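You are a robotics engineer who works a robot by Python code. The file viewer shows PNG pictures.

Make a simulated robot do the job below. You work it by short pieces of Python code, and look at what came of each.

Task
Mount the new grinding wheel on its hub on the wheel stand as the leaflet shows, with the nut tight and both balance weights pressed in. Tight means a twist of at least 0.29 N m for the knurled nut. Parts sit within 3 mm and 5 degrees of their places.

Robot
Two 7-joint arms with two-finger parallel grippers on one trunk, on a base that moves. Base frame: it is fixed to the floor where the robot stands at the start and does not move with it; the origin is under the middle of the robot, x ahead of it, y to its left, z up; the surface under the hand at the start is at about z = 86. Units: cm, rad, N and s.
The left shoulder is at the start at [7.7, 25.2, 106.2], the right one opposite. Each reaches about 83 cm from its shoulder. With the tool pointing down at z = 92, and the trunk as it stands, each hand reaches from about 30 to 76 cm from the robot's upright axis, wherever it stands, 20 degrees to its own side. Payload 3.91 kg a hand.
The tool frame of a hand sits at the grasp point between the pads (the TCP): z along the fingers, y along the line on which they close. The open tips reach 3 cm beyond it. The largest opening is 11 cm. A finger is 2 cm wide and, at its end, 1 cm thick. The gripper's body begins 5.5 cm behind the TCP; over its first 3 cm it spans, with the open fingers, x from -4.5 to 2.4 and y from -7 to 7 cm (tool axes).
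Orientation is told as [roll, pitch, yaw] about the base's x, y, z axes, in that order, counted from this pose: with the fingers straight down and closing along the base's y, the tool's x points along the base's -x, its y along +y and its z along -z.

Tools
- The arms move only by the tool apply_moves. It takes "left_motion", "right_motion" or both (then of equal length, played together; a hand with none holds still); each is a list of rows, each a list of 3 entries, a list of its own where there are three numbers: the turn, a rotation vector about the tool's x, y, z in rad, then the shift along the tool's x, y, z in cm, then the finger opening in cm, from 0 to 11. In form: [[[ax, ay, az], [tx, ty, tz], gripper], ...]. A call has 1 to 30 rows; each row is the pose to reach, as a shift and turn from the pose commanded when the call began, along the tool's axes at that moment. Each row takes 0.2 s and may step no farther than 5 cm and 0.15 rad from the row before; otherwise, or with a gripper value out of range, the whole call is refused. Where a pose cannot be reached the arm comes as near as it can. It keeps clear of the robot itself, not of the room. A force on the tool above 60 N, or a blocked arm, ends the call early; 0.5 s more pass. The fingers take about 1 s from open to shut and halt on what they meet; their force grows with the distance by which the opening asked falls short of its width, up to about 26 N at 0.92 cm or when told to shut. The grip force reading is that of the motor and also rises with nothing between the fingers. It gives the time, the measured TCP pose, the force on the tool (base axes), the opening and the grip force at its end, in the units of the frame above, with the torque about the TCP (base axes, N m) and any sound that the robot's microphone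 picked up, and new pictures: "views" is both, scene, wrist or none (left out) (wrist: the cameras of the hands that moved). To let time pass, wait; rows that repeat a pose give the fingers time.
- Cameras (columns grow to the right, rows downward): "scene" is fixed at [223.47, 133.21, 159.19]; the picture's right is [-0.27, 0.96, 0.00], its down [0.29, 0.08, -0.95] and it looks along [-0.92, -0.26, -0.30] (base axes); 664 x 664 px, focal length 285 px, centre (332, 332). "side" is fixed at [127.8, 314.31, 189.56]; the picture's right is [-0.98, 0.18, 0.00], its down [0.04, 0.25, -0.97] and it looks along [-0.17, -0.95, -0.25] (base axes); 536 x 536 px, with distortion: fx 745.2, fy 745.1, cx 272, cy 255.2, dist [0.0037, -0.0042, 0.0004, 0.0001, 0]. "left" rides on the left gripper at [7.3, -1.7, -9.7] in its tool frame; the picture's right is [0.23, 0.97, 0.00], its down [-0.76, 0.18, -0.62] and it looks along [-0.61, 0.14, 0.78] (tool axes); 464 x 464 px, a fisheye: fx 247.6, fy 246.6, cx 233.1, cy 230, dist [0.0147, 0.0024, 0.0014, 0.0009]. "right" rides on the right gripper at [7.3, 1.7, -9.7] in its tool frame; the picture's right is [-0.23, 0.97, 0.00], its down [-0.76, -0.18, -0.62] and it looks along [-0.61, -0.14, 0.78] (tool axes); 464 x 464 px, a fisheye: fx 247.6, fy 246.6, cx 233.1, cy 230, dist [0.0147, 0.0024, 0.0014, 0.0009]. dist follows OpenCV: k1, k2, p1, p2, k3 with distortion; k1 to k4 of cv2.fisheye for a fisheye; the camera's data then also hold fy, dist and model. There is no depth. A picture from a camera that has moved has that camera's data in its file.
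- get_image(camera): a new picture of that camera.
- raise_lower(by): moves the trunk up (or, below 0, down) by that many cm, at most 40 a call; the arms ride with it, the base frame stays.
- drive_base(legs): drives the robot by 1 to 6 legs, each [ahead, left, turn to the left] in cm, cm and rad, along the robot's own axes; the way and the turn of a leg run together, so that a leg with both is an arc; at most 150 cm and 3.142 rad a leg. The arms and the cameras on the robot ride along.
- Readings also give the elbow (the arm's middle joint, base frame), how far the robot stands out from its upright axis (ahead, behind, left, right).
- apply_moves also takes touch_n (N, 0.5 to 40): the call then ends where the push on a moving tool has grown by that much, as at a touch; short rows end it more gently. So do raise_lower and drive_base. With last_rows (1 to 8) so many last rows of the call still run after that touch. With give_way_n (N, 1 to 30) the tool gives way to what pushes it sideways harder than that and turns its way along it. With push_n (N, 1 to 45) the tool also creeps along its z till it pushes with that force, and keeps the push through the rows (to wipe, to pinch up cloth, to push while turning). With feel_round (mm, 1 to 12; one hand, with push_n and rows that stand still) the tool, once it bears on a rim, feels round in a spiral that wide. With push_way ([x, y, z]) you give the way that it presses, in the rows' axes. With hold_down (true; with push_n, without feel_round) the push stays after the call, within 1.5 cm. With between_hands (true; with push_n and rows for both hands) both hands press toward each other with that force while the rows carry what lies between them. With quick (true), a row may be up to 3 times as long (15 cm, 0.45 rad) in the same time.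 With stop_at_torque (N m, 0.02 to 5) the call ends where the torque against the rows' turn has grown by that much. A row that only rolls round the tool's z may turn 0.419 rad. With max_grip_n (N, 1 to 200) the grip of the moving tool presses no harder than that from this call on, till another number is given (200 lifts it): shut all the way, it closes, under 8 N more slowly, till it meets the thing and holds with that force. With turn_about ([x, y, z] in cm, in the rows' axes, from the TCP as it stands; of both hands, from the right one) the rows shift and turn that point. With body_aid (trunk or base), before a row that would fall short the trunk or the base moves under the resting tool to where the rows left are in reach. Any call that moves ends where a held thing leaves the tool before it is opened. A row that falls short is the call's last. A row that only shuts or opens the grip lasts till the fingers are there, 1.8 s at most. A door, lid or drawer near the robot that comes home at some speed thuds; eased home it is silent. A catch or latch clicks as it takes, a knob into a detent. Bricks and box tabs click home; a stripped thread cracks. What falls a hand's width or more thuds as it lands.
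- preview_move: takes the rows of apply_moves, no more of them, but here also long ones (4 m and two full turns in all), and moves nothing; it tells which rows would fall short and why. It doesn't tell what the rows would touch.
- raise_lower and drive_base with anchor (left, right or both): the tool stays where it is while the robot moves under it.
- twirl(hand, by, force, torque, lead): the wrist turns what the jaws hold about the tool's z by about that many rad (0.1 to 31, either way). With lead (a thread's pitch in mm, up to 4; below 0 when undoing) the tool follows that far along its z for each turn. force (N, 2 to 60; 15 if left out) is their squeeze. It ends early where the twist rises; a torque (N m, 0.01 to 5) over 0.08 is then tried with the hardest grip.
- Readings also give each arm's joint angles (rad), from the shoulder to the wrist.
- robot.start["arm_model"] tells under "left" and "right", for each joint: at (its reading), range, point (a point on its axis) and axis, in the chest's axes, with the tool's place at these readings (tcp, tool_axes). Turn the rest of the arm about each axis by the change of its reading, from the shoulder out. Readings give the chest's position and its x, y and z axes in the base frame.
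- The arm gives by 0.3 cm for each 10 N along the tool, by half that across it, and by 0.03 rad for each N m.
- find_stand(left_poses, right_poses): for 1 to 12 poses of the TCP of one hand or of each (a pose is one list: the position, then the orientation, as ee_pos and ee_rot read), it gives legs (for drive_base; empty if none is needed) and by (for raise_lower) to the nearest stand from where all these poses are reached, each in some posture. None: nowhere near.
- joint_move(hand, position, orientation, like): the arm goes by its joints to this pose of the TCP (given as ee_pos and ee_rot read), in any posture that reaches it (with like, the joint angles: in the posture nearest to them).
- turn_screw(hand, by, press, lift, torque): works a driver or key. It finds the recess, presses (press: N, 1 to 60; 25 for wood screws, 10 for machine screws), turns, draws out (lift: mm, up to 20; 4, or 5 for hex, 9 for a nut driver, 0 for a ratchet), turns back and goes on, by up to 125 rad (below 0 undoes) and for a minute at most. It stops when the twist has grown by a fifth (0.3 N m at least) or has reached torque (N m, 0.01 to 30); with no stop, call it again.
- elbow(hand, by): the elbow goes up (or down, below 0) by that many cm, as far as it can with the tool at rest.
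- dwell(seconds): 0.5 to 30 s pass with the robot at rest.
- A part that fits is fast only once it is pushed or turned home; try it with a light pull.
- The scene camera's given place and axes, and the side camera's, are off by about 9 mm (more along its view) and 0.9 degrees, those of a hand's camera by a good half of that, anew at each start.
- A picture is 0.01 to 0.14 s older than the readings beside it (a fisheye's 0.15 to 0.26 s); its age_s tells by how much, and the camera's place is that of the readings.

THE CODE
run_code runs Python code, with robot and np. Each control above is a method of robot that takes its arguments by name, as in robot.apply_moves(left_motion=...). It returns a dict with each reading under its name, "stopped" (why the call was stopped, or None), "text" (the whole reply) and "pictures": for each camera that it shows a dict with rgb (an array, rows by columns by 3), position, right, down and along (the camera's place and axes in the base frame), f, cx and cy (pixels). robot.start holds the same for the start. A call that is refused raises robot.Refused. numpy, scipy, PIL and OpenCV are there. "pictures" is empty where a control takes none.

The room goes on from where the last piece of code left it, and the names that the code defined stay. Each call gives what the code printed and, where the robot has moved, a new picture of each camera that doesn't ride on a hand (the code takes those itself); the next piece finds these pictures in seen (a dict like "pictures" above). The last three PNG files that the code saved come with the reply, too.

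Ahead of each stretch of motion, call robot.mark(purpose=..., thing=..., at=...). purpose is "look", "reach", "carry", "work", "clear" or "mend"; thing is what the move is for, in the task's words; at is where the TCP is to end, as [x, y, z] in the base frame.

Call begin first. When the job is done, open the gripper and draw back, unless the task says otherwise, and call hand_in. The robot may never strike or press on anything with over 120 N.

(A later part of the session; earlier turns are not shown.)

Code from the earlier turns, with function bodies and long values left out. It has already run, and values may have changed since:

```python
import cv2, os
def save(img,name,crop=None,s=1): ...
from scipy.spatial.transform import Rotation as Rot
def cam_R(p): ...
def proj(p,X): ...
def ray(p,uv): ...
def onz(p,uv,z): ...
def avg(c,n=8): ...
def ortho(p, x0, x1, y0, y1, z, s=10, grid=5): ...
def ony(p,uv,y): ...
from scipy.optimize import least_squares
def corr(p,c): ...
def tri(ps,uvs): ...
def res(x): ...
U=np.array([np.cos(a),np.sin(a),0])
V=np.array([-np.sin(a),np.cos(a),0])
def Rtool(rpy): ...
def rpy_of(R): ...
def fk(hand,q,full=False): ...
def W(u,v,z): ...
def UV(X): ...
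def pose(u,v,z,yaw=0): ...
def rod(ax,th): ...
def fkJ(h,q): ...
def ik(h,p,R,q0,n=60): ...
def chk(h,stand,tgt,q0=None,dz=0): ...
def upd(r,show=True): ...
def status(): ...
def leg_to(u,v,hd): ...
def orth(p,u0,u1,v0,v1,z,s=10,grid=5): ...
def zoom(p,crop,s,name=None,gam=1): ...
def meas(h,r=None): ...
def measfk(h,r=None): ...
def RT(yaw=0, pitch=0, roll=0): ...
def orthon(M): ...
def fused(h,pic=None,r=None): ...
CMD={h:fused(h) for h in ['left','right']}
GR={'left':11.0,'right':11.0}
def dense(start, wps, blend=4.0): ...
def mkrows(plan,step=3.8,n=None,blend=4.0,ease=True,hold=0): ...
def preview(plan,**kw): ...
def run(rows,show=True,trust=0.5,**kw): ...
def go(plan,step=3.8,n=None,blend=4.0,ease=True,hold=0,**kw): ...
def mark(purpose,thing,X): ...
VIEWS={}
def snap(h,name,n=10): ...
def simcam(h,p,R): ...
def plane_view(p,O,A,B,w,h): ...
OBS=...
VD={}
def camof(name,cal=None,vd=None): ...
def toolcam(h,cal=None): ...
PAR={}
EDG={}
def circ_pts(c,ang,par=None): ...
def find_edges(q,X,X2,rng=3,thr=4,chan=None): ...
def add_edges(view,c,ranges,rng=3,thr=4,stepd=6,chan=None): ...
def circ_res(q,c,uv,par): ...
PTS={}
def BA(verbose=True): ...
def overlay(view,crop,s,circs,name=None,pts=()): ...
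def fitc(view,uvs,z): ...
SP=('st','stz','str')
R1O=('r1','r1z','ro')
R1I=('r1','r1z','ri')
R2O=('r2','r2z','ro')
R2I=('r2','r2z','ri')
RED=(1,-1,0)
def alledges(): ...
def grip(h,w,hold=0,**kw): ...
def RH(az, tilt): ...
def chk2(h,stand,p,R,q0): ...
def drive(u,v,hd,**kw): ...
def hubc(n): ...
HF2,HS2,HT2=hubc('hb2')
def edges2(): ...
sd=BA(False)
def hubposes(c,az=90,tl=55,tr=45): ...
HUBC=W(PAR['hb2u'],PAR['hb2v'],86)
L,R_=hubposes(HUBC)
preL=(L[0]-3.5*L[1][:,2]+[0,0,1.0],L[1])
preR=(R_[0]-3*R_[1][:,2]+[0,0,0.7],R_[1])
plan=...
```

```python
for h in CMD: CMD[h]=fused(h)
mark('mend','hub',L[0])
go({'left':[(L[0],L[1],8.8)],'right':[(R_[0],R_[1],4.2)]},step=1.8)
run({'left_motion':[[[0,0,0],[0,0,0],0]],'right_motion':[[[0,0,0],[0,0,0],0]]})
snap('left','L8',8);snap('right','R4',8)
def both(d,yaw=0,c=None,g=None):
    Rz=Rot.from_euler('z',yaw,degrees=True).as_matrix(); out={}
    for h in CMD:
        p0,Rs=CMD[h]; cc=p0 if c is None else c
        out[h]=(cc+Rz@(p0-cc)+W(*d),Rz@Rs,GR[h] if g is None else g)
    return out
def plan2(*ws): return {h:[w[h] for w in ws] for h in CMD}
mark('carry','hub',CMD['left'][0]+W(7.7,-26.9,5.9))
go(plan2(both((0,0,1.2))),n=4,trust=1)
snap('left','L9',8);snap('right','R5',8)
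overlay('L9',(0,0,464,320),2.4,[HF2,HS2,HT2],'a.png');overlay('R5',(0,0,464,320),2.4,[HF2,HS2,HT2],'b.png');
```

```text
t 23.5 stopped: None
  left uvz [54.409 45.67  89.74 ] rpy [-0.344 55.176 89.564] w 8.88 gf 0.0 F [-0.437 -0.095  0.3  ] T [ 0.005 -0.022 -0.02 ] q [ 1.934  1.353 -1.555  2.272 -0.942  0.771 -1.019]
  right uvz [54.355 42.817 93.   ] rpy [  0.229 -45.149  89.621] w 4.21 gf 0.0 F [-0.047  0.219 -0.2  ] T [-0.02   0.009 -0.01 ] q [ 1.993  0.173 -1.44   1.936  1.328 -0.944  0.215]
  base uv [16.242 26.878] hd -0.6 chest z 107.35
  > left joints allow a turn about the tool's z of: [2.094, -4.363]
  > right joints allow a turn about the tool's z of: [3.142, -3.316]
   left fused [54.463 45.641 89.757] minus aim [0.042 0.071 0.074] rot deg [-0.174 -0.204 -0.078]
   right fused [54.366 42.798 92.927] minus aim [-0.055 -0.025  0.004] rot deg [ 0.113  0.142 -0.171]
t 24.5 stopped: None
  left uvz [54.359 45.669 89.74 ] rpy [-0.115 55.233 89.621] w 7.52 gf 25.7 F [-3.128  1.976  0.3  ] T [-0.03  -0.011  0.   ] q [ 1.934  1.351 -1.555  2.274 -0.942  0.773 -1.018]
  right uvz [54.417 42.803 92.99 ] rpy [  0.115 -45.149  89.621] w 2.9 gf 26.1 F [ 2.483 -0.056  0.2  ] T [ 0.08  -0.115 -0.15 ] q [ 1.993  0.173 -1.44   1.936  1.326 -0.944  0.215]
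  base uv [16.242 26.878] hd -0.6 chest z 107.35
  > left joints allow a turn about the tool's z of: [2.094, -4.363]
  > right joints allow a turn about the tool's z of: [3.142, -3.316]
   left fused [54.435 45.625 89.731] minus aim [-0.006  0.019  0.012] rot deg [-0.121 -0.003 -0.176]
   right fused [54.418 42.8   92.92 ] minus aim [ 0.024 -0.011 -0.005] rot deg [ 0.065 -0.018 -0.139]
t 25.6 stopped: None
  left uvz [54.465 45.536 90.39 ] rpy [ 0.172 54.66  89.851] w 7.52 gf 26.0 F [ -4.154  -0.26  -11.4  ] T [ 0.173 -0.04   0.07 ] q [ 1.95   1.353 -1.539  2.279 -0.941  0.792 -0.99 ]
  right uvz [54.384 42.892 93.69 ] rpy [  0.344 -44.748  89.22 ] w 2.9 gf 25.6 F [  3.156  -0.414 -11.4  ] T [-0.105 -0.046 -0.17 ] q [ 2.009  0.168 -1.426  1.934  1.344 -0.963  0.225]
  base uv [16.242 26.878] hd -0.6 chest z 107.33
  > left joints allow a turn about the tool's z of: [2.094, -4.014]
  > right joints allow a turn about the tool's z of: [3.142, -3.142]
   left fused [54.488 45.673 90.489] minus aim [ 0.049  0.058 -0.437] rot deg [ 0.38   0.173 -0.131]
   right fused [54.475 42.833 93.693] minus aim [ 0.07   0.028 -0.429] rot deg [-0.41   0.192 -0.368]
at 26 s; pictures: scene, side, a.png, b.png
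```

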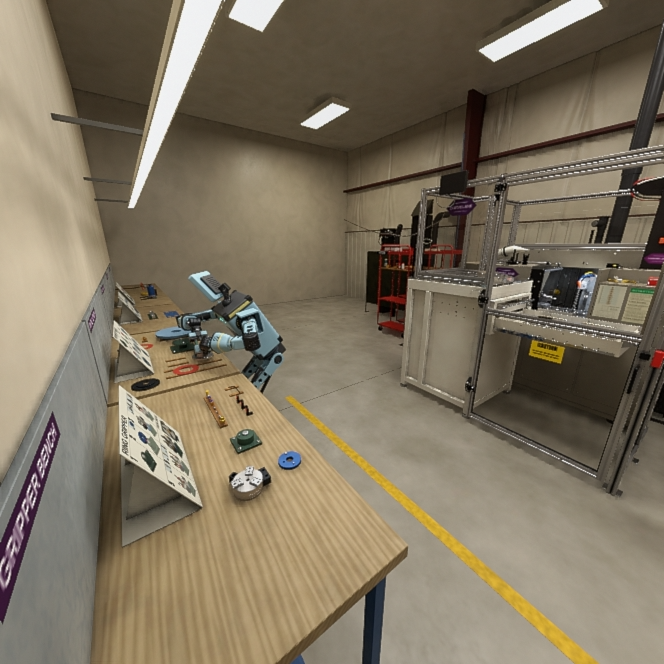

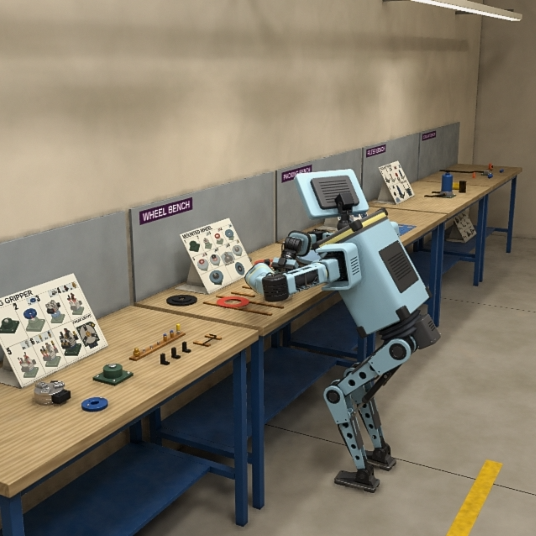

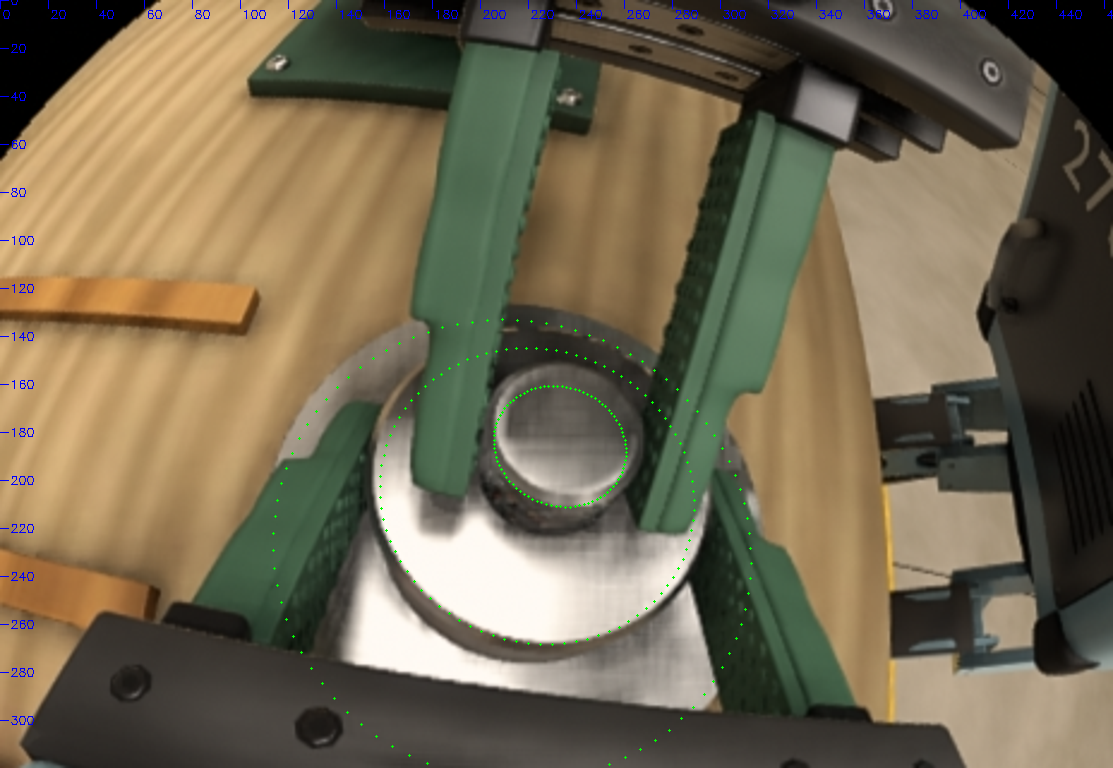

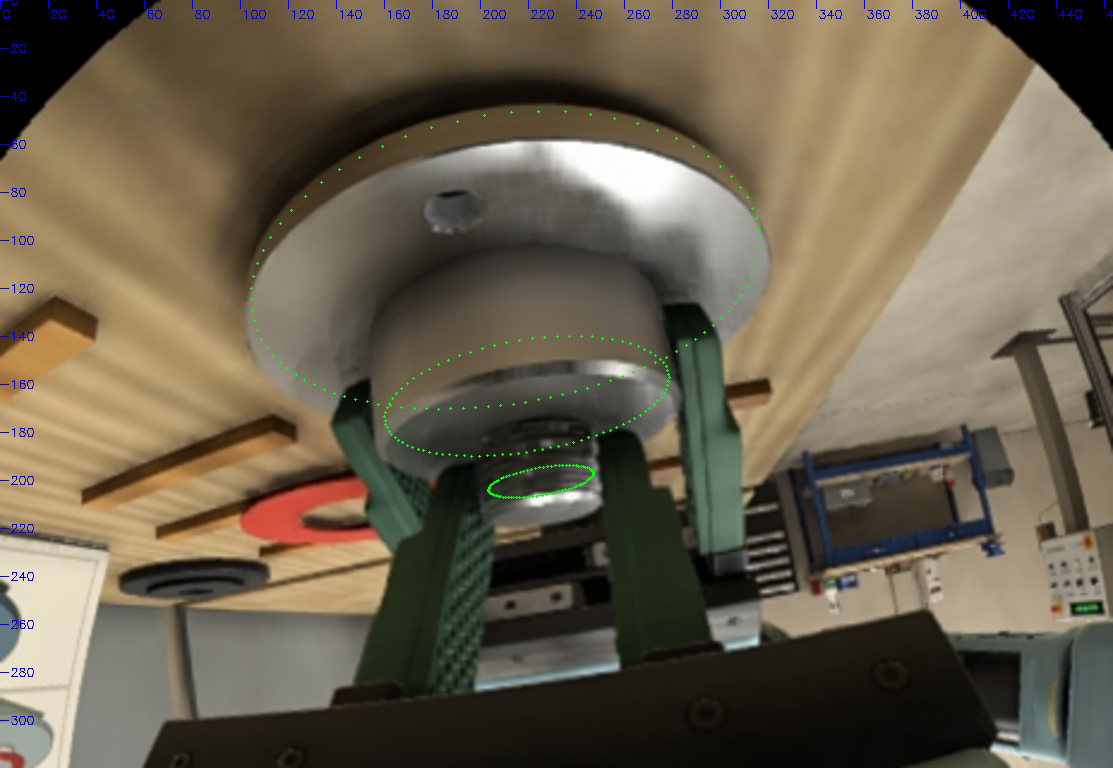

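```python
def cmp(v1,v2,crop,s,name):
    a_=cv2.cvtColor(VIEWS[v1]['rgb'],cv2.COLOR_RGB2GRAY);b_=cv2.cvtColor(VIEWS[v2]['rgb'],cv2.COLOR_RGB2GRAY)
    zoom(np.dstack([a_,b_,b_]),crop,s,name)
cmp('R4','R5',(90,20,340,240),4.5,'a.png');cmp('L8','L9',(100,110,330,300),4.5,'b.png')
```

```text
at 26 s; pictures: a.png, b.png
```

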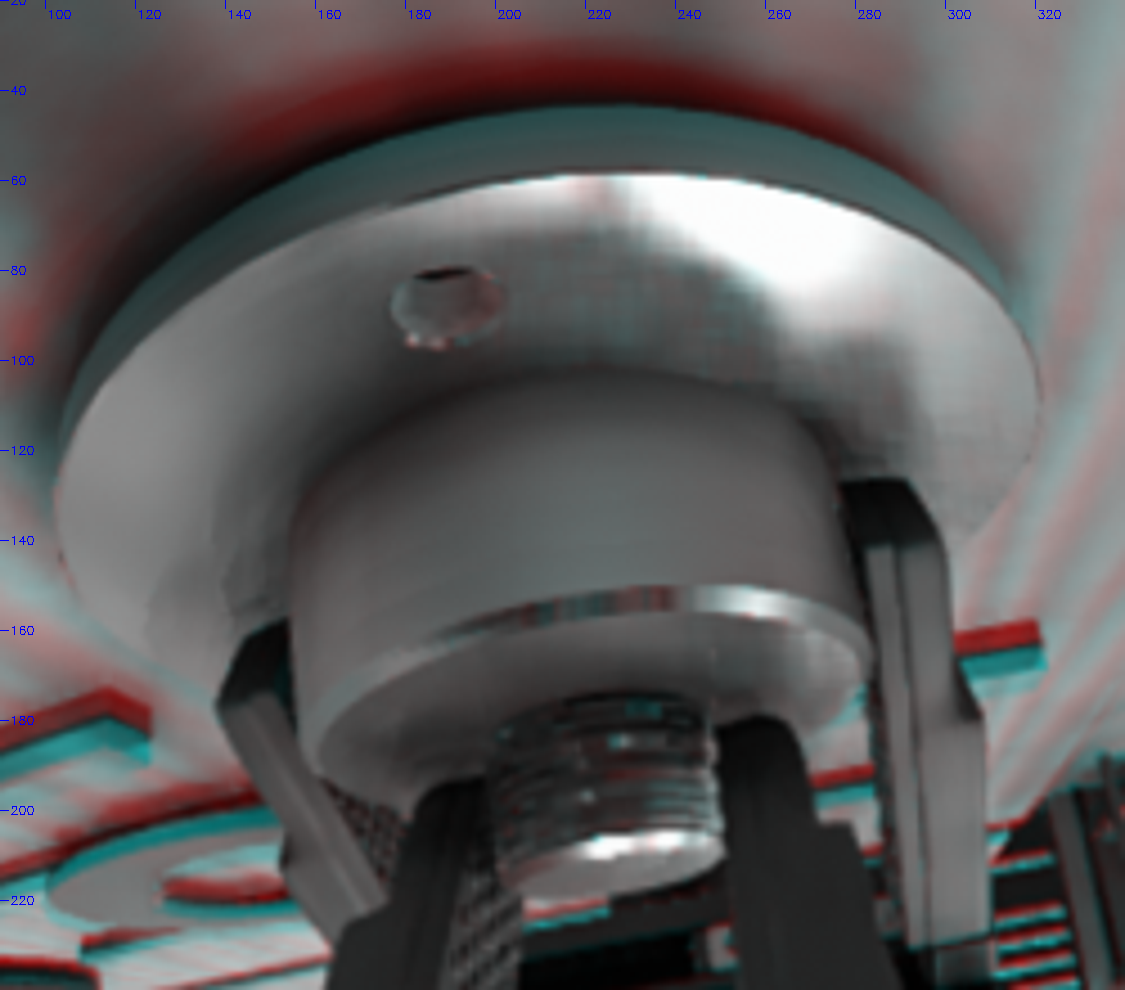

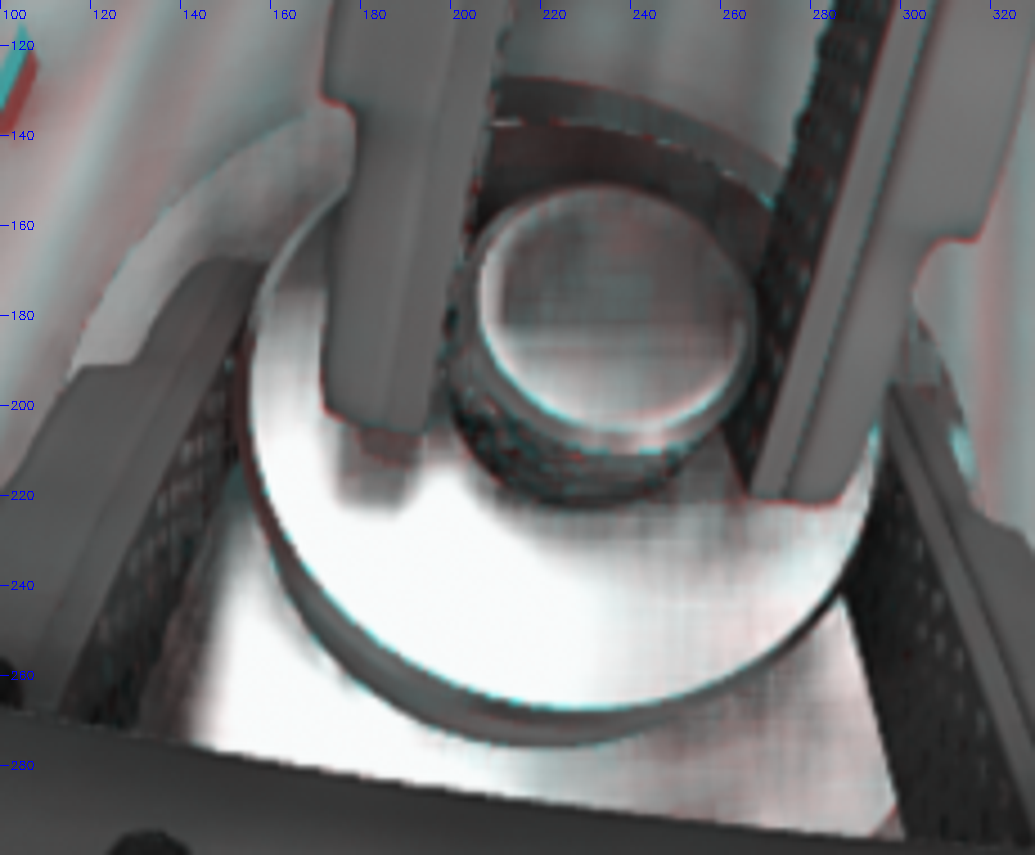

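```python
c=W(54.47,44.12,86)
plan=plan2(both((0,0,7.3),0,c),both((7.70,-26.95,7.3),0.7,c),both((7.70,-26.95,6.7),0.7,c))
preview(plan,step=1.8,blend=5)
go(plan,step=1.8,blend=5,trust=1)
snap('left','L10',10);snap('right','R6',10)
overlay('L10',(0,0,464,320),2.4,[SP],'a.png',[PTS[n] for n in ['pin1','pin2','S1','S2','S3','S4','C2','C3','C4']]);overlay('R6',(0,0,464,320),2.4,[SP],'b.png',[PTS[n] for n in ['pin1','pin2','S1','S2','S3','S4','C2','C3','C4','r4nl','r4fl','r3nl','r1nl']]);
cmp('R5','R6',(90,20,340,240),4.5,'c.png')
```

```text
every row is in reach
t 30.2 stopped: None
  left uvz [62.184 18.573 97.44 ] rpy [-0.172 54.717 89.965] w 7.52 gf 25.6 F [-5.497 -0.185 -9.5  ] T [ 0.041 -0.019 -0.11 ] q [ 2.215  0.461 -1.595  1.897 -1.316  0.614 -0.227]
  right uvz [ 62.185  15.699 100.69 ] rpy [ -0.344 -44.977  90.423] w 2.9 gf 26.6 F [  5.703  -1.189 -12.9  ] T [-0.12  -0.122 -0.03 ] q [ 1.946  0.874 -1.084  2.021  1.943 -1.216 -0.456]
  base uv [16.236 26.886] hd -0.6 chest z 107.37
  > left joints allow a turn about the tool's z of: [2.793, -5.061]
  > right joints allow a turn about the tool's z of: [4.014, -2.618]
   left fused [62.212 18.622 97.509] minus aim [ 0.092 -0.043 -0.117] rot deg [ 0.393 -0.023 -0.486]
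   right fused [ 62.134  15.739 100.691] minus aim [ 0.012 -0.115 -0.132] rot deg [-0.162 -0.34  -0.358]
at 30 s; pictures: scene, side, a.png, b.png, c.png
```

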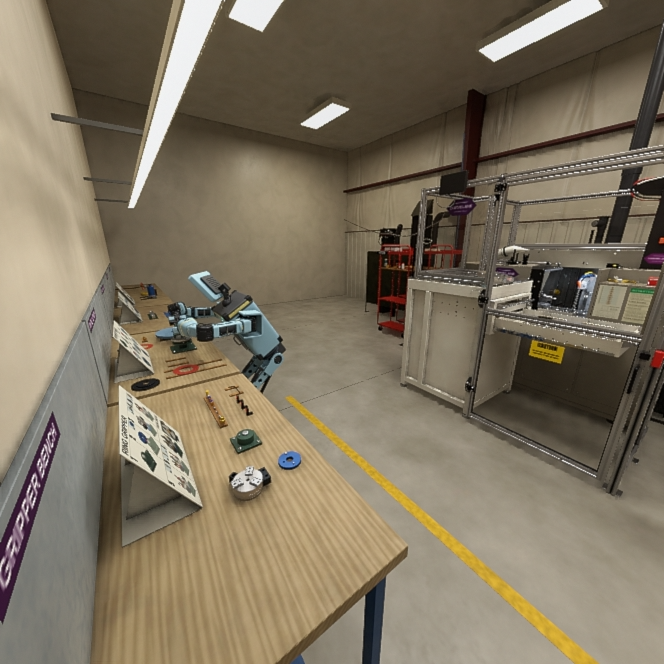

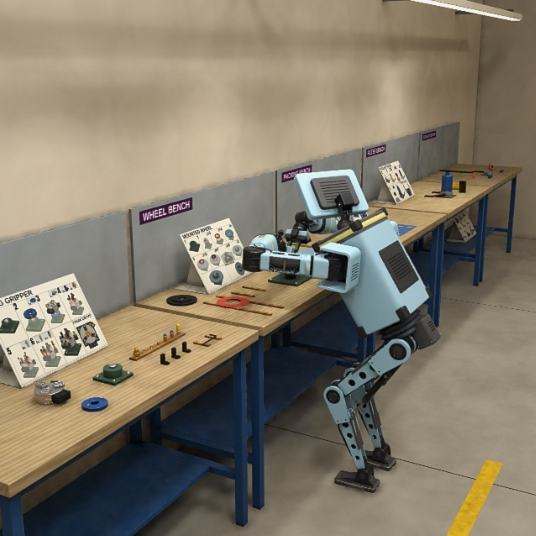

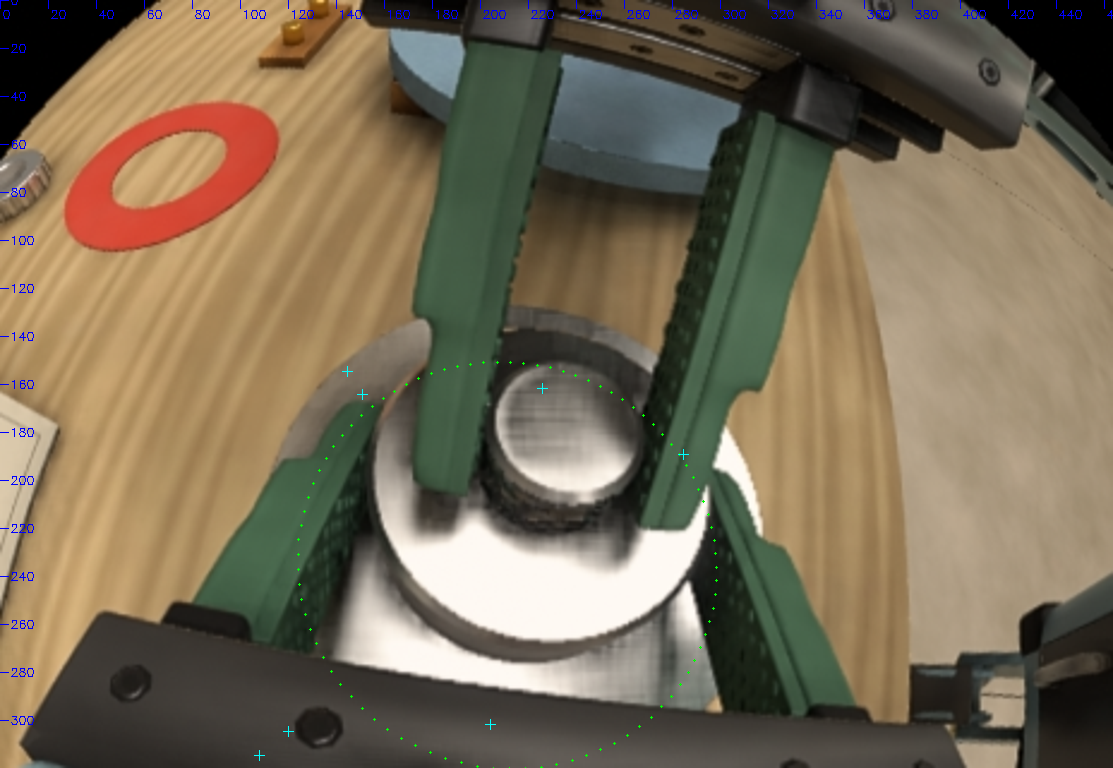

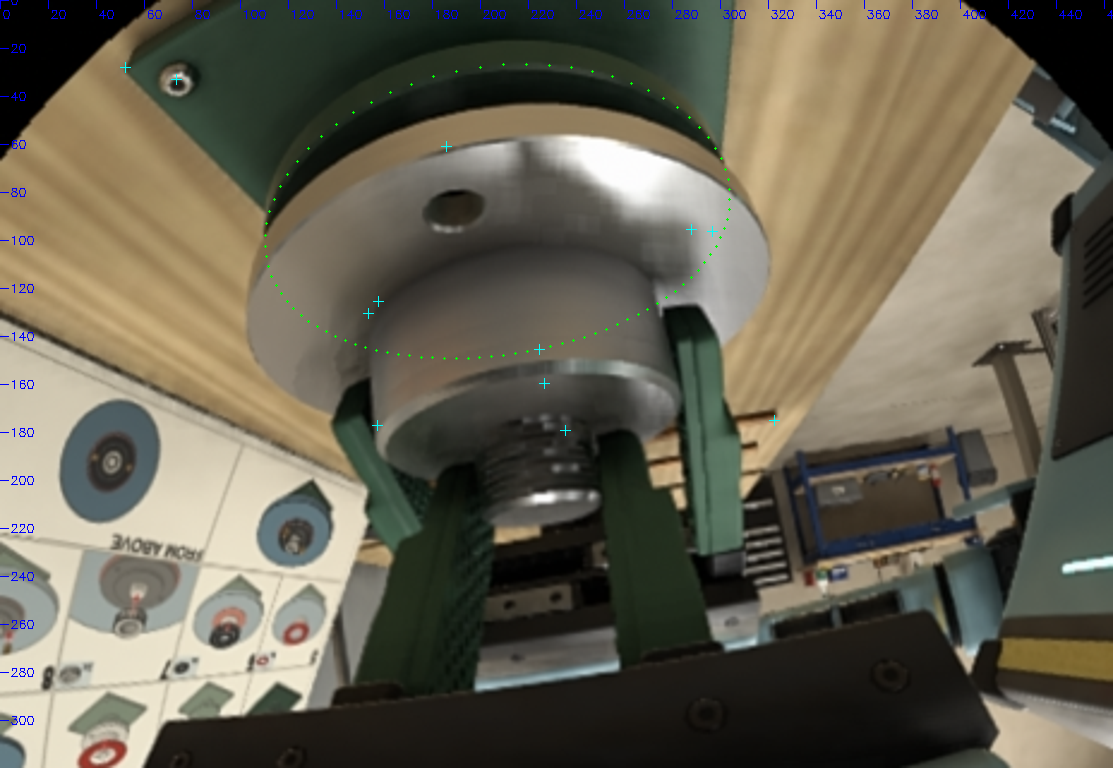

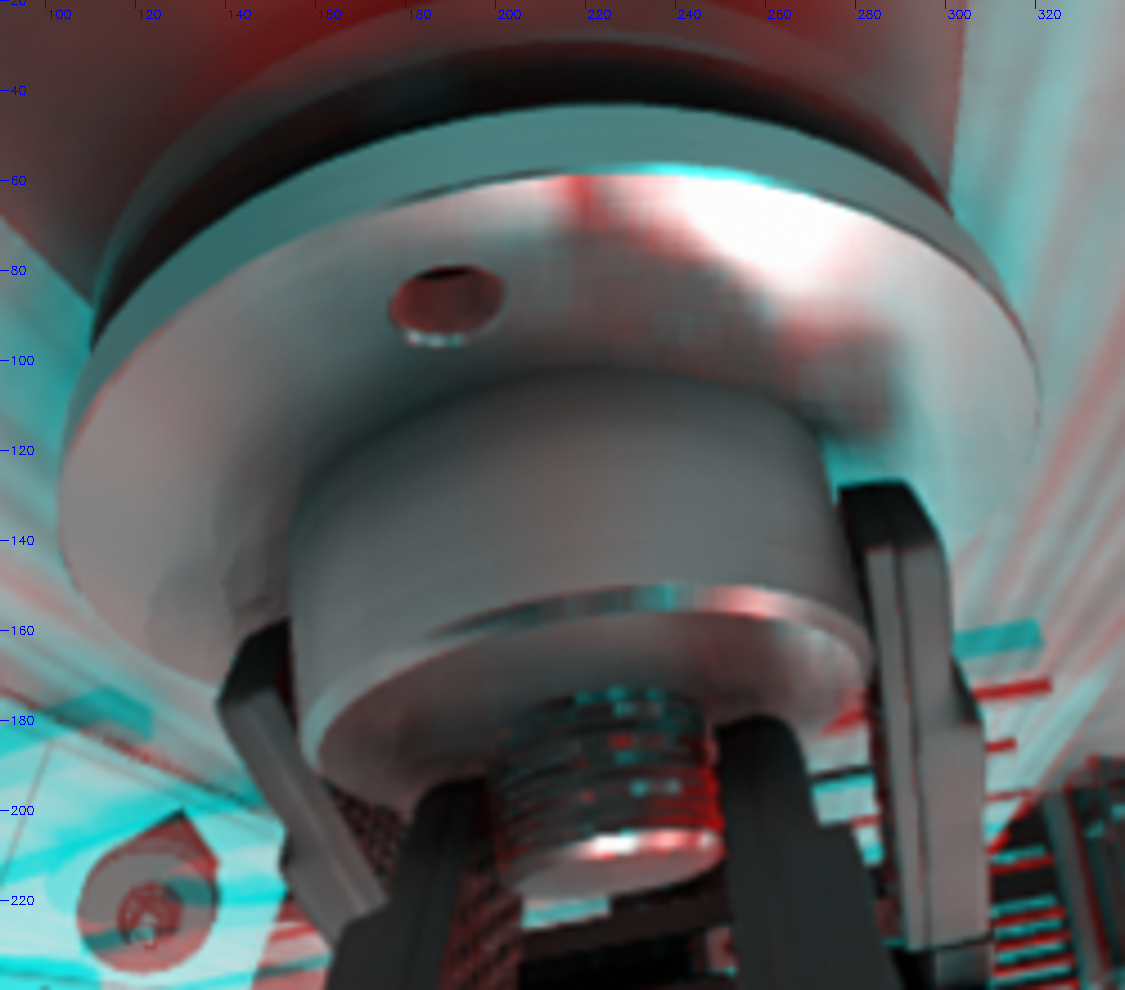

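```python
OBS['S4']['R6']=(73.5,33.7);OBS['lfnut']['R6']=(113/2.4,462/2.4)
OBS['lfbr']['L10']=(58.5/2.4,427/2.4)
OBS['hhb']['R3']=(480/2.4,172/2.4); OBS['hh2b']={'L6':(160.4,109.3),'L7':(490.5/2.4,626/2.4)}
OBS['r4nl'].update(R3=(160/2.4,292/2.4),L7=(279.5/2.4,311.5/2.4));OBS['r4fl'].update(L7=(41/2.4,295/2.4))
def edges3():
    add_edges('R6',SP,[(-135,-45)],2,3)
    add_edges('L10',R2O,[(0,360)],2,4,10,chan=RED);add_edges('L10',R2I,[(0,360)],2,4,10,chan=RED)
    add_edges('R3',HF2,[(-180,50),(140,180)],2,4);add_edges('L7',HF2,[(30,165),(190,330)],2,4);add_edges('L7',HS2,[(30,150)],1.5,4)
    add_edges('R3',R1O,[(0,100),(190,360)],2,4,10,chan=RED)
edges3();BA(False);edges3();sd=BA()
print(UV(PTS['pin1']),UV(PTS['pin2']),UV(PTS['hhb']),UV(PTS['hh2b']))
def fitobj(items,c0,free=(0,1,2),it=3,rng=2.5,thr=4,show=True):
    # items: (view, r, dz, ranges[,chan]); c0=(u,v,z) ; returns centre
    c=np.array(c0,float)
    for k in range(it):
        E=[]
        for t in items:
            v,r,dz,rg=t[:4];q=camof(v);ang=np.concatenate([np.arange(a0,a1,4.) for a0,a1 in rg])
            par={'ou':c[0],'ov':c[1],'z':c[2]+dz,'r':r};cc=('o','z','r')
            E.append((q,r,dz,find_edges(q,circ_pts(cc,ang,par),circ_pts(cc,ang+.5,par),rng if k==0 else min(rng,2),thr,t[4] if len(t)>4 else None)))
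        def f(x):
            cc=c.copy();cc[list(free)]=x
            return np.concatenate([circ_res(q,('o','z','r'),uv,{'ou':cc[0],'ov':cc[1],'z':cc[2]+dz,'r':r}) for q,r,dz,uv in E if len(uv)])
        s=least_squares(f,c[list(free)],loss='soft_l1',f_scale=0.4);c[list(free)]=s.x
    if show: print('fit',c,'n',len(s.fun),'med res',np.median(np.abs(s.fun)).round(2))
    return c
def ring_pts(c,r,n=90): 
    t=np.linspace(0,2*np.pi,n,endpoint=False);return (c[0]+r*np.cos(t))[:,None]*U+(c[1]+r*np.sin(t))[:,None]*V+np.array([0,0,c[2]])
def over2(view,crop,s,rings,name=None,pts=(),gam=1):
    q=camof(view); im=zoom(q,crop,s,gam=gam);o=np.array(crop[:2])
    for c,r in rings:
        for x,y in (proj(q,ring_pts(c,r))-o)*s: cv2.circle(im,(int(x),int(y)),1,(0,255,0),-1)
    for X in pts:
        x,y=(proj(q,X)-o)*s; cv2.drawMarker(im,(int(x),int(y)),(0,255,255),0,10,1)
    if name: save(im,name)
    return im
c4=fitobj([('R4',6.75,0,[(-185,20)]),('R4',6.75,-0.8,[(-140,-40)])],(54.42,44.1,86.85))
c6=fitobj([('R6',6.75,0,[(-185,-120),(-70,20)]),('R6',6.75,-0.8,[(-140,-40)])],(62.15,17.1,94.6))
c6l=fitobj([('L10',3.58,3.0,[(20,160)]),('L10',1.29,5.0,[(0,360)]),('L10',6.75,0,[(-110,-70),(-55,-20)])],(62.15,17.1,94.6))
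print('hole R4',UV(onz(camof('R4'),(189.4,87.8),c4[2])),'R6',UV(onz(camof('R6'),(189.4,87.8),c6[2])))
over2('R6',(40,0,340,240),4,[(c6,6.75),(c6-[0,0,.8],6.75),((PAR['stu'],PAR['stv'],PAR['stz']),PAR['str'])],'a.png',[PTS['S4'],PTS['C4']]);
```

```text
cost 197.28066301905542 1706
scene [-0.704 -0.576  0.001  0.184 -0.089  0.154] +- [0.297 0.166 0.481 0.605 0.586 0.6  ]
side [ 0.129  0.138 -0.159 -0.131 -0.176 -0.011] +- [0.098 0.098 0.278 0.574 0.578 0.571]
left [ 0.029 -0.647 -0.709  0.34  -0.028  0.231] +- [0.057 0.054 0.053 0.027 0.037 0.04 ]
right [-0.538  0.129 -0.22   0.425 -0.097 -0.559] +- [0.064 0.059 0.056 0.029 0.041 0.047]
big: [(('r3nr', 'L1'), np.float64(1.7)), (('r4nl', 'L6'), np.float64(1.7)), (('r4nl', 'L7'), np.float64(4.8)), (('r4fl', 'L7'), np.float64(3.6)), ((('hub', 'hubz1', 'hubr0'), 'L3'), np.float64(1.7))]
{'hb2u': '54.44(0.03)', 'hb2v': '44.10(0.04)', 'hubr0': '3.77(0.01)', 'hubr1': '6.76(0.01)', 'hubr2': '3.57(0.01)', 'hubr3': '1.29(0.01)', 'hubu': '54.58(0.03)', 'hubv': '43.92(0.04)', 'hubz1': '86.91(0.04)', 'hubz2': '89.90(0.04)', 'hubz3': '91.89(0.04)', 'r1u': '67.82(0.04)', 'r1v': '60.79(0.05)', 'r1z': '86.82(0.05)', 'r2u': '86.71(0.05)', 'r2v': '-4.84(0.04)', 'r2z': '86.07(0.06)', 'ri': '3.82(0.01)', 'ro': '7.18(0.01)', 'str': '6.53(0.02)', 'stu': '62.15(0.03)', 'stv': '17.16(0.04)', 'stz': '91.91(0.06)', 'tipw': '0.95(0.02)', 'tipy': '5.57(0.03)', 'tipz': '2.93(0.06)', 'whb': '3.84(0.01)', 'whr': '15.01(0.02)', 'whu': '60.99(0.04)', 'whv': '-19.82(0.04)', 'whz': '90.40(0.06)', 'whz0': '88.50(0.06)'}
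[62.208 22.438 92.567] [62.144 11.981 92.638] [54.356 38.949 86.819] [54.53  49.264 86.832]
fit [54.442 44.008 86.92 ] n 74 med res 0.44
fit [62.171 16.92  94.615] n 47 med res 0.29
fit [62.176 17.045 94.735] n 138 med res 0.15
hole R4 [[54.291 38.833 86.92 ]] R6 [[62.066 11.722 94.615]]
at 30 s; pictures: a.png
```

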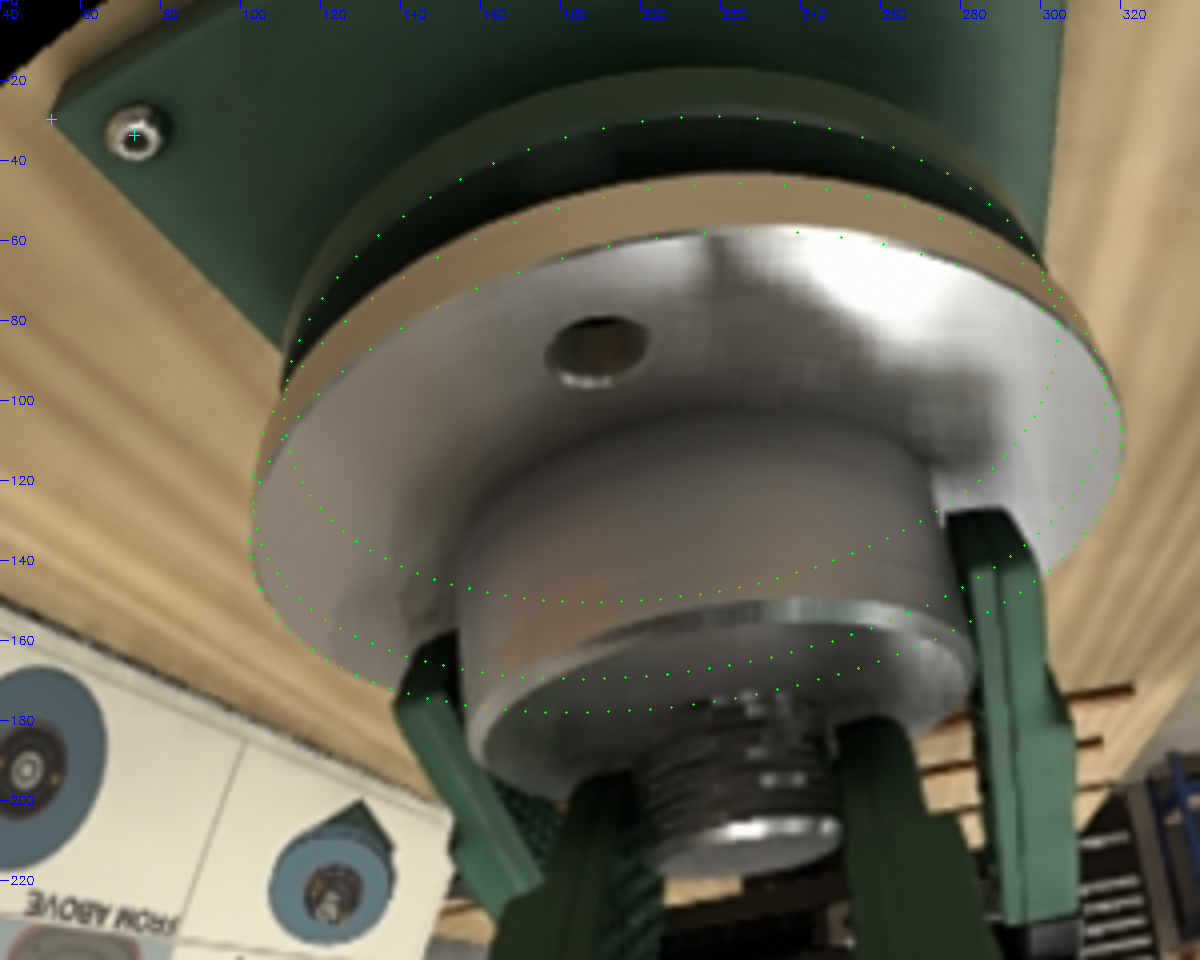

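```python
z0={h:fused(h)[0] for h in CMD}
go(plan2(both((0,0.15,-0.5)),both((0,0.15,-2.5))),n=8,ease=False,blend=0.3,touch_n=6,trust=1)
for h in CMD: print(h,UV(fused(h)[0]-z0[h]))
snap('right','R7',10)
over2('R7',(40,0,340,240),4,[((PAR['stu'],PAR['stv'],PAR['stz']),PAR['str']),((62.17,17.19,92.9),6.75)],'a.png',[PTS['S4'],PTS['C4'],PTS['pin2']]);
```

```text
t 31.8 stopped: stopped in row 6 (left hand): the force on the tool changed by as much as was asked; the commanded pose now lies on the row's line, as far along as the tool got
  left uvz [62.079 18.719 96.26 ] rpy [-0.172 54.832 90.309] w 7.52 gf 26.3 F [-4.233  0.318 -9.   ] T [ 0.02   0.055 -0.14 ] q [ 2.194  0.468 -1.609  1.904 -1.342  0.597 -0.225]
  right uvz [62.144 15.846 99.47 ] rpy [ -0.172 -44.805  90.595] w 2.9 gf 26.0 F [  3.781  -0.553 -12.9  ] T [-0.014 -0.063  0.1  ] q [ 1.922  0.874 -1.093  2.025  1.925 -1.204 -0.468]
  base uv [16.236 26.886] hd -0.6 chest z 107.37
  > left joints allow a turn about the tool's z of: [2.793, -5.236]
  > right joints allow a turn about the tool's z of: [4.189, -2.618]
  > stopped in row 6 (left hand): the force on the tool changed by as much as was asked; the commanded pose now lies on the row's line, as far along as the tool got
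   left fused [62.115 18.766 96.253] minus aim [-0.005 -0.048  1.128] rot deg [ 0.3    0.027 -0.106]
   right fused [62.156 15.908 99.469] minus aim [ 0.035 -0.097  1.147] rot deg [-0.292 -0.229 -0.082]
left [-0.097  0.144 -1.255]
right [ 0.022  0.169 -1.222]
at 32 s; pictures: scene, side, a.png
```

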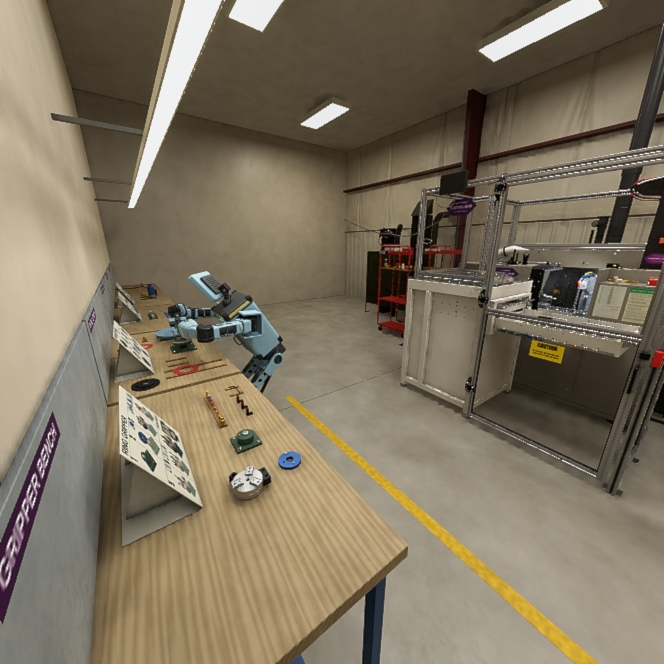

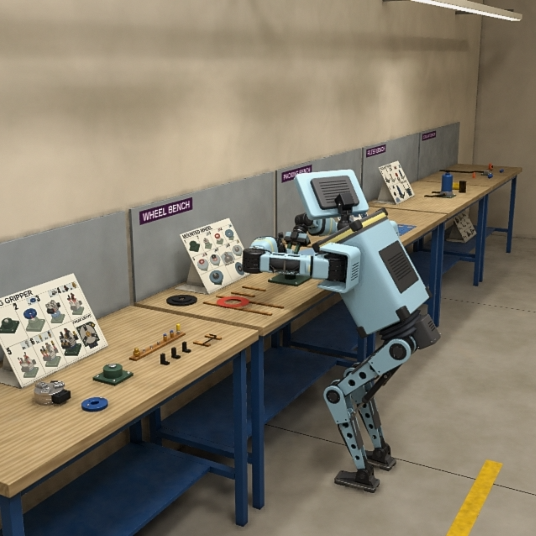

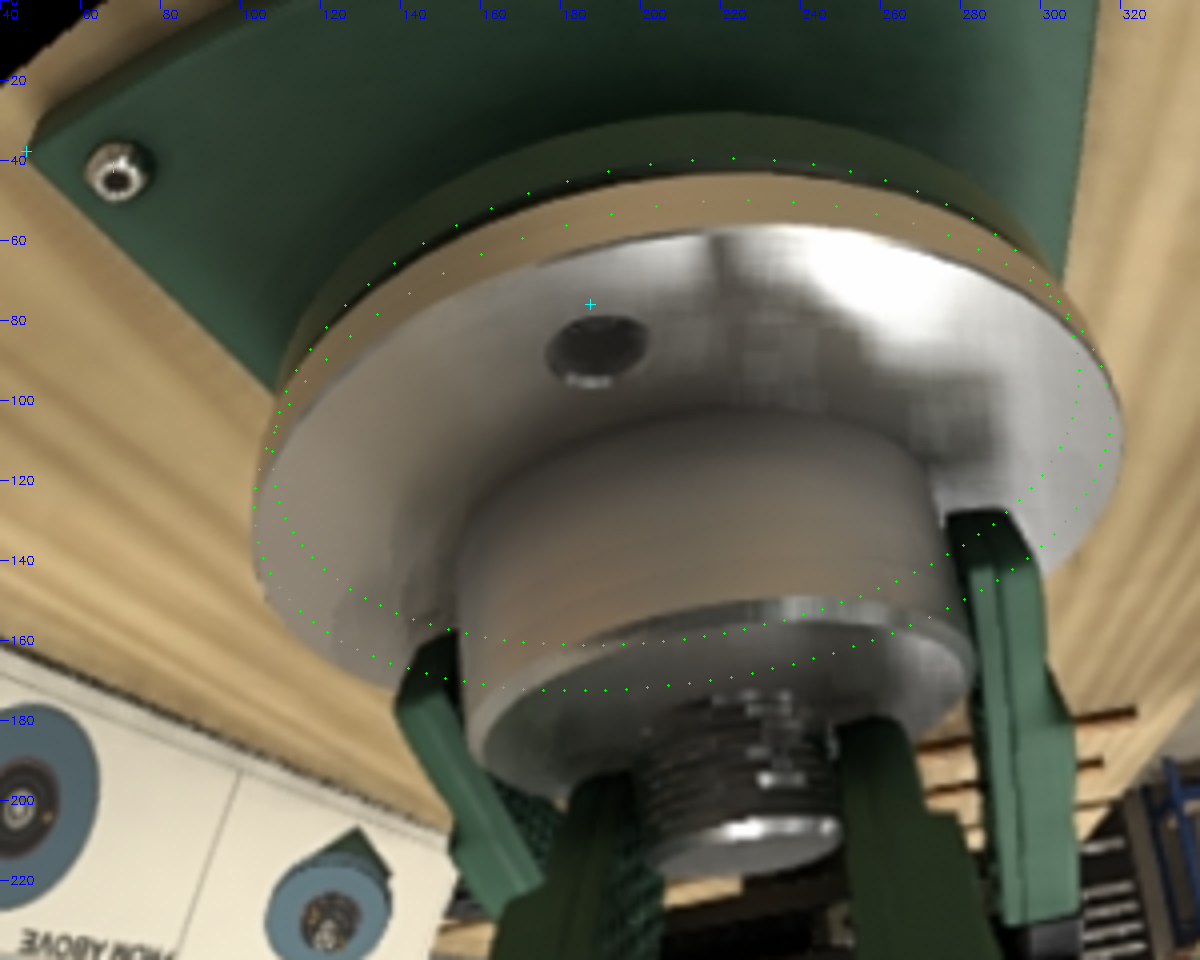

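```python
go(plan2(both((0,0,-0.9))),n=5,ease=False,touch_n=12,trust=1)
for h in CMD: print(h,UV(fused(h)[0]-z0[h]))
snap('right','R8',10)
over2('R8',(40,0,340,240),4,[((PAR['stu'],PAR['stv'],PAR['stz']),PAR['str']),((62.17,17.19,92.9),6.75)],'a.png',[PTS['S4'],PTS['C4'],PTS['pin2']]);
```

```text
t 33.2 stopped: None
  left uvz [62.151 18.726 95.71 ] rpy [ 0.172 55.176 90.538] w 7.52 gf 25.5 F [-3.57  -2.742 -1.2  ] T [0.012 0.177 0.11 ] q [ 2.176  0.469 -1.609  1.901 -1.344  0.59  -0.237]
  right uvz [62.17  15.893 99.04 ] rpy [ -0.    -45.092  90.538] w 2.91 gf 25.8 F [1.245 1.643 0.6  ] T [-0.152  0.109  0.07 ] q [ 1.904  0.876 -1.093  2.025  1.92  -1.194 -0.476]
  base uv [16.242 26.878] hd -0.6 chest z 107.32
  > left joints allow a turn about the tool's z of: [2.793, -5.236]
  > right joints allow a turn about the tool's z of: [4.189, -2.618]
   left fused [62.184 18.783 95.756] minus aim [0.07  0.017 0.403] rot deg [-0.373  0.199 -0.108]
   right fused [62.165 15.889 98.963] minus aim [ 0.009 -0.018  0.394] rot deg [ 0.348  0.14  -0.014]
left [-0.027  0.161 -1.753]
right [ 0.031  0.15  -1.727]
at 33 s; pictures: scene, side, a.png
```

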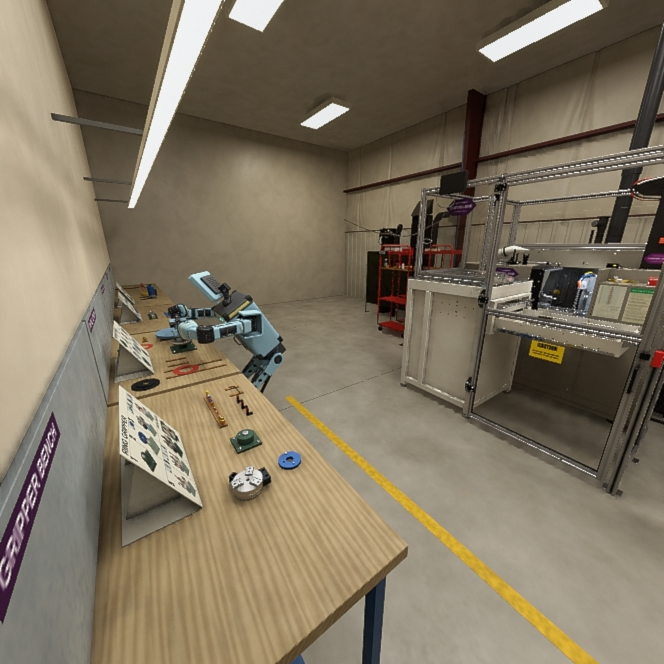

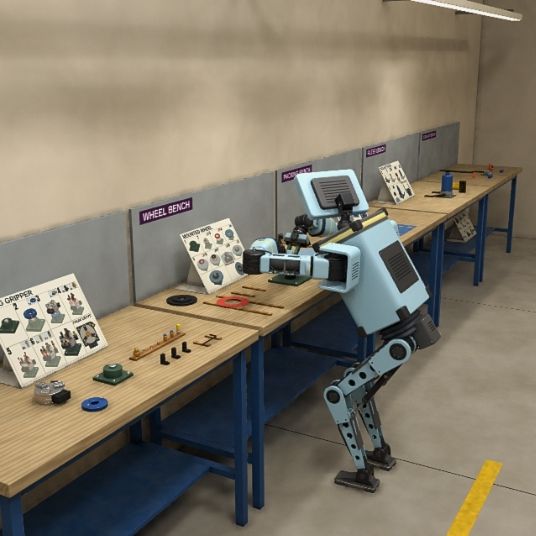

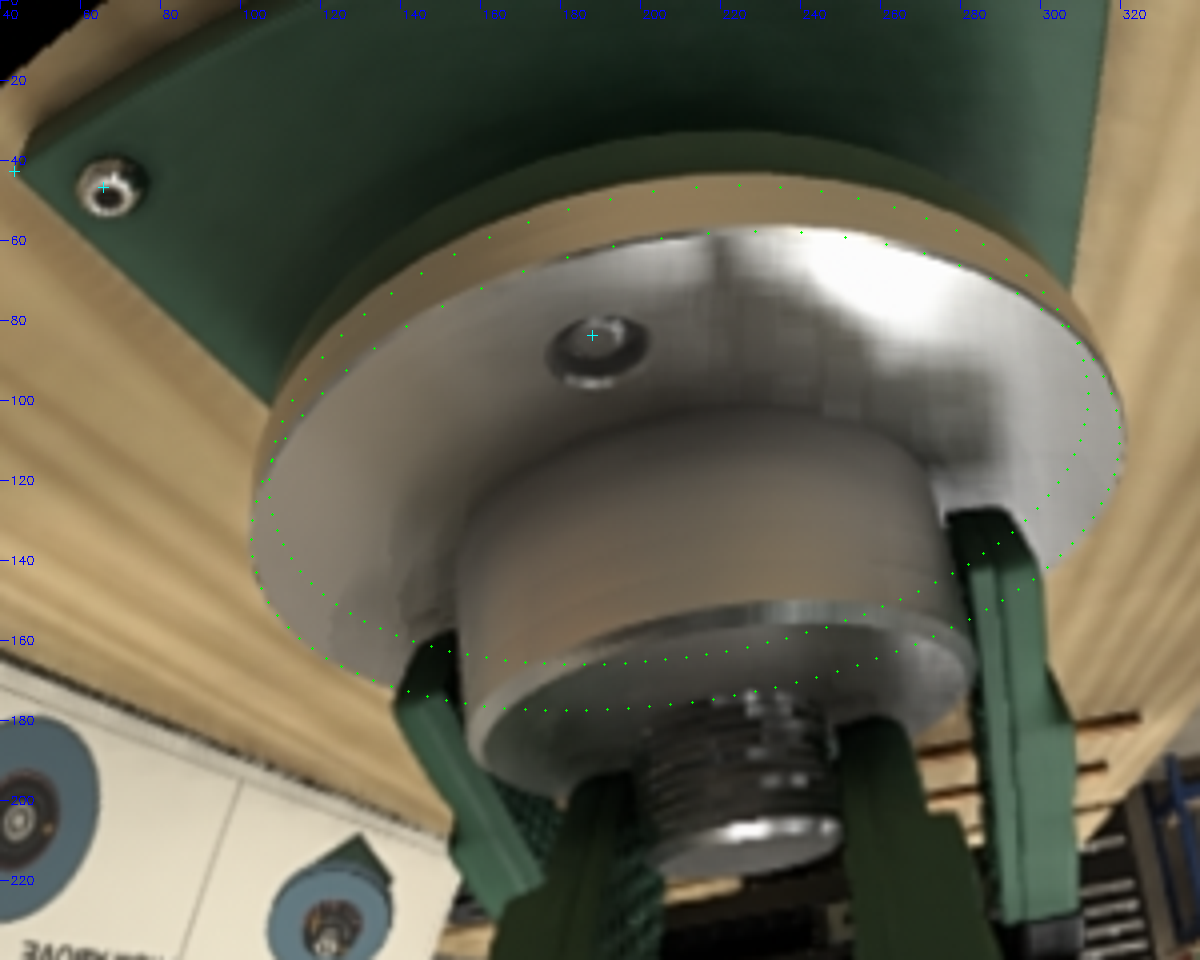

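```python
for h in CMD: CMD[h]=fused(h)
pl,Rl=CMD['left'];pr,Rr=CMD['right']
ring_grip=W(PAR['r1u']-5.43,PAR['r1v'],92.5)
mark('clear','hub',pl-5*Rl[:,2])
run({'left_motion':[[[0,0,0],[0,0,0],9.2]],'right_motion':[[[0,0,0],[0,0,0],4.4]]},show=False)
plan={'left':[(pl-7*Rl[:,2]+[0,0,1],Rl,9.2),(W(62.3,50,98),RH(-90,15),6.5),(ring_grip,RH(-90,0),5.6)],
      'right':[(pr-5*Rr[:,2],Rr,4.4),(W(62.2,1,101),RT(90,40),8)]}
preview(plan)
mark('reach','first blotter',ring_grip-[0,0,3.1])
go(plan)
snap('left','L11',10);snap('right','R9',10)
overlay('L11',(0,0,464,320),2.4,[R1O,R1I],'a.png');over2('R9',(0,0,464,320),2.4,[((62.17,17.19,92.9),6.75),((62.17,17.19,95.9),3.57),((62.17,17.19,97.9),1.29)],'b.png');
```

```text
every row is in reach
t 38.7 stopped: None
  left uvz [62.389 60.864 92.22 ] rpy [-0.286 -0.229 90.194] w 5.63 gf 0.0 F [ 0.937  0.112 -0.8  ] T [-0.003 -0.028  0.02 ] q [ 2.382  1.164 -1.723  2.    -1.454  1.6   -0.733]
  right uvz [ 62.167   1.006 100.54 ] rpy [ -0.172 -40.05   90.309] w 8.05 gf 0.0 F [-0.921  0.029  0.3  ] T [ 0.02  -0.009 -0.01 ] q [ 1.864  1.169 -0.969  1.927  2.101 -1.449 -0.784]
  base uv [16.242 26.878] hd -0.6 chest z 107.43
  > left joints allow a turn about the tool's z of: [2.269, -3.665]
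  > right joints allow a turn about the tool's z of: [3.84, -2.269]
   left fused [62.414 60.782 92.16 ] minus aim [ 0.019 -0.013 -0.34 ] rot deg [ 0.158 -0.273  0.204]
   right fused [ 62.092   0.966 100.518] minus aim [-0.108 -0.034 -0.482] rot deg [-0.056 -0.109  0.236]
at 39 s; pictures: scene, side, a.png, b.png
```

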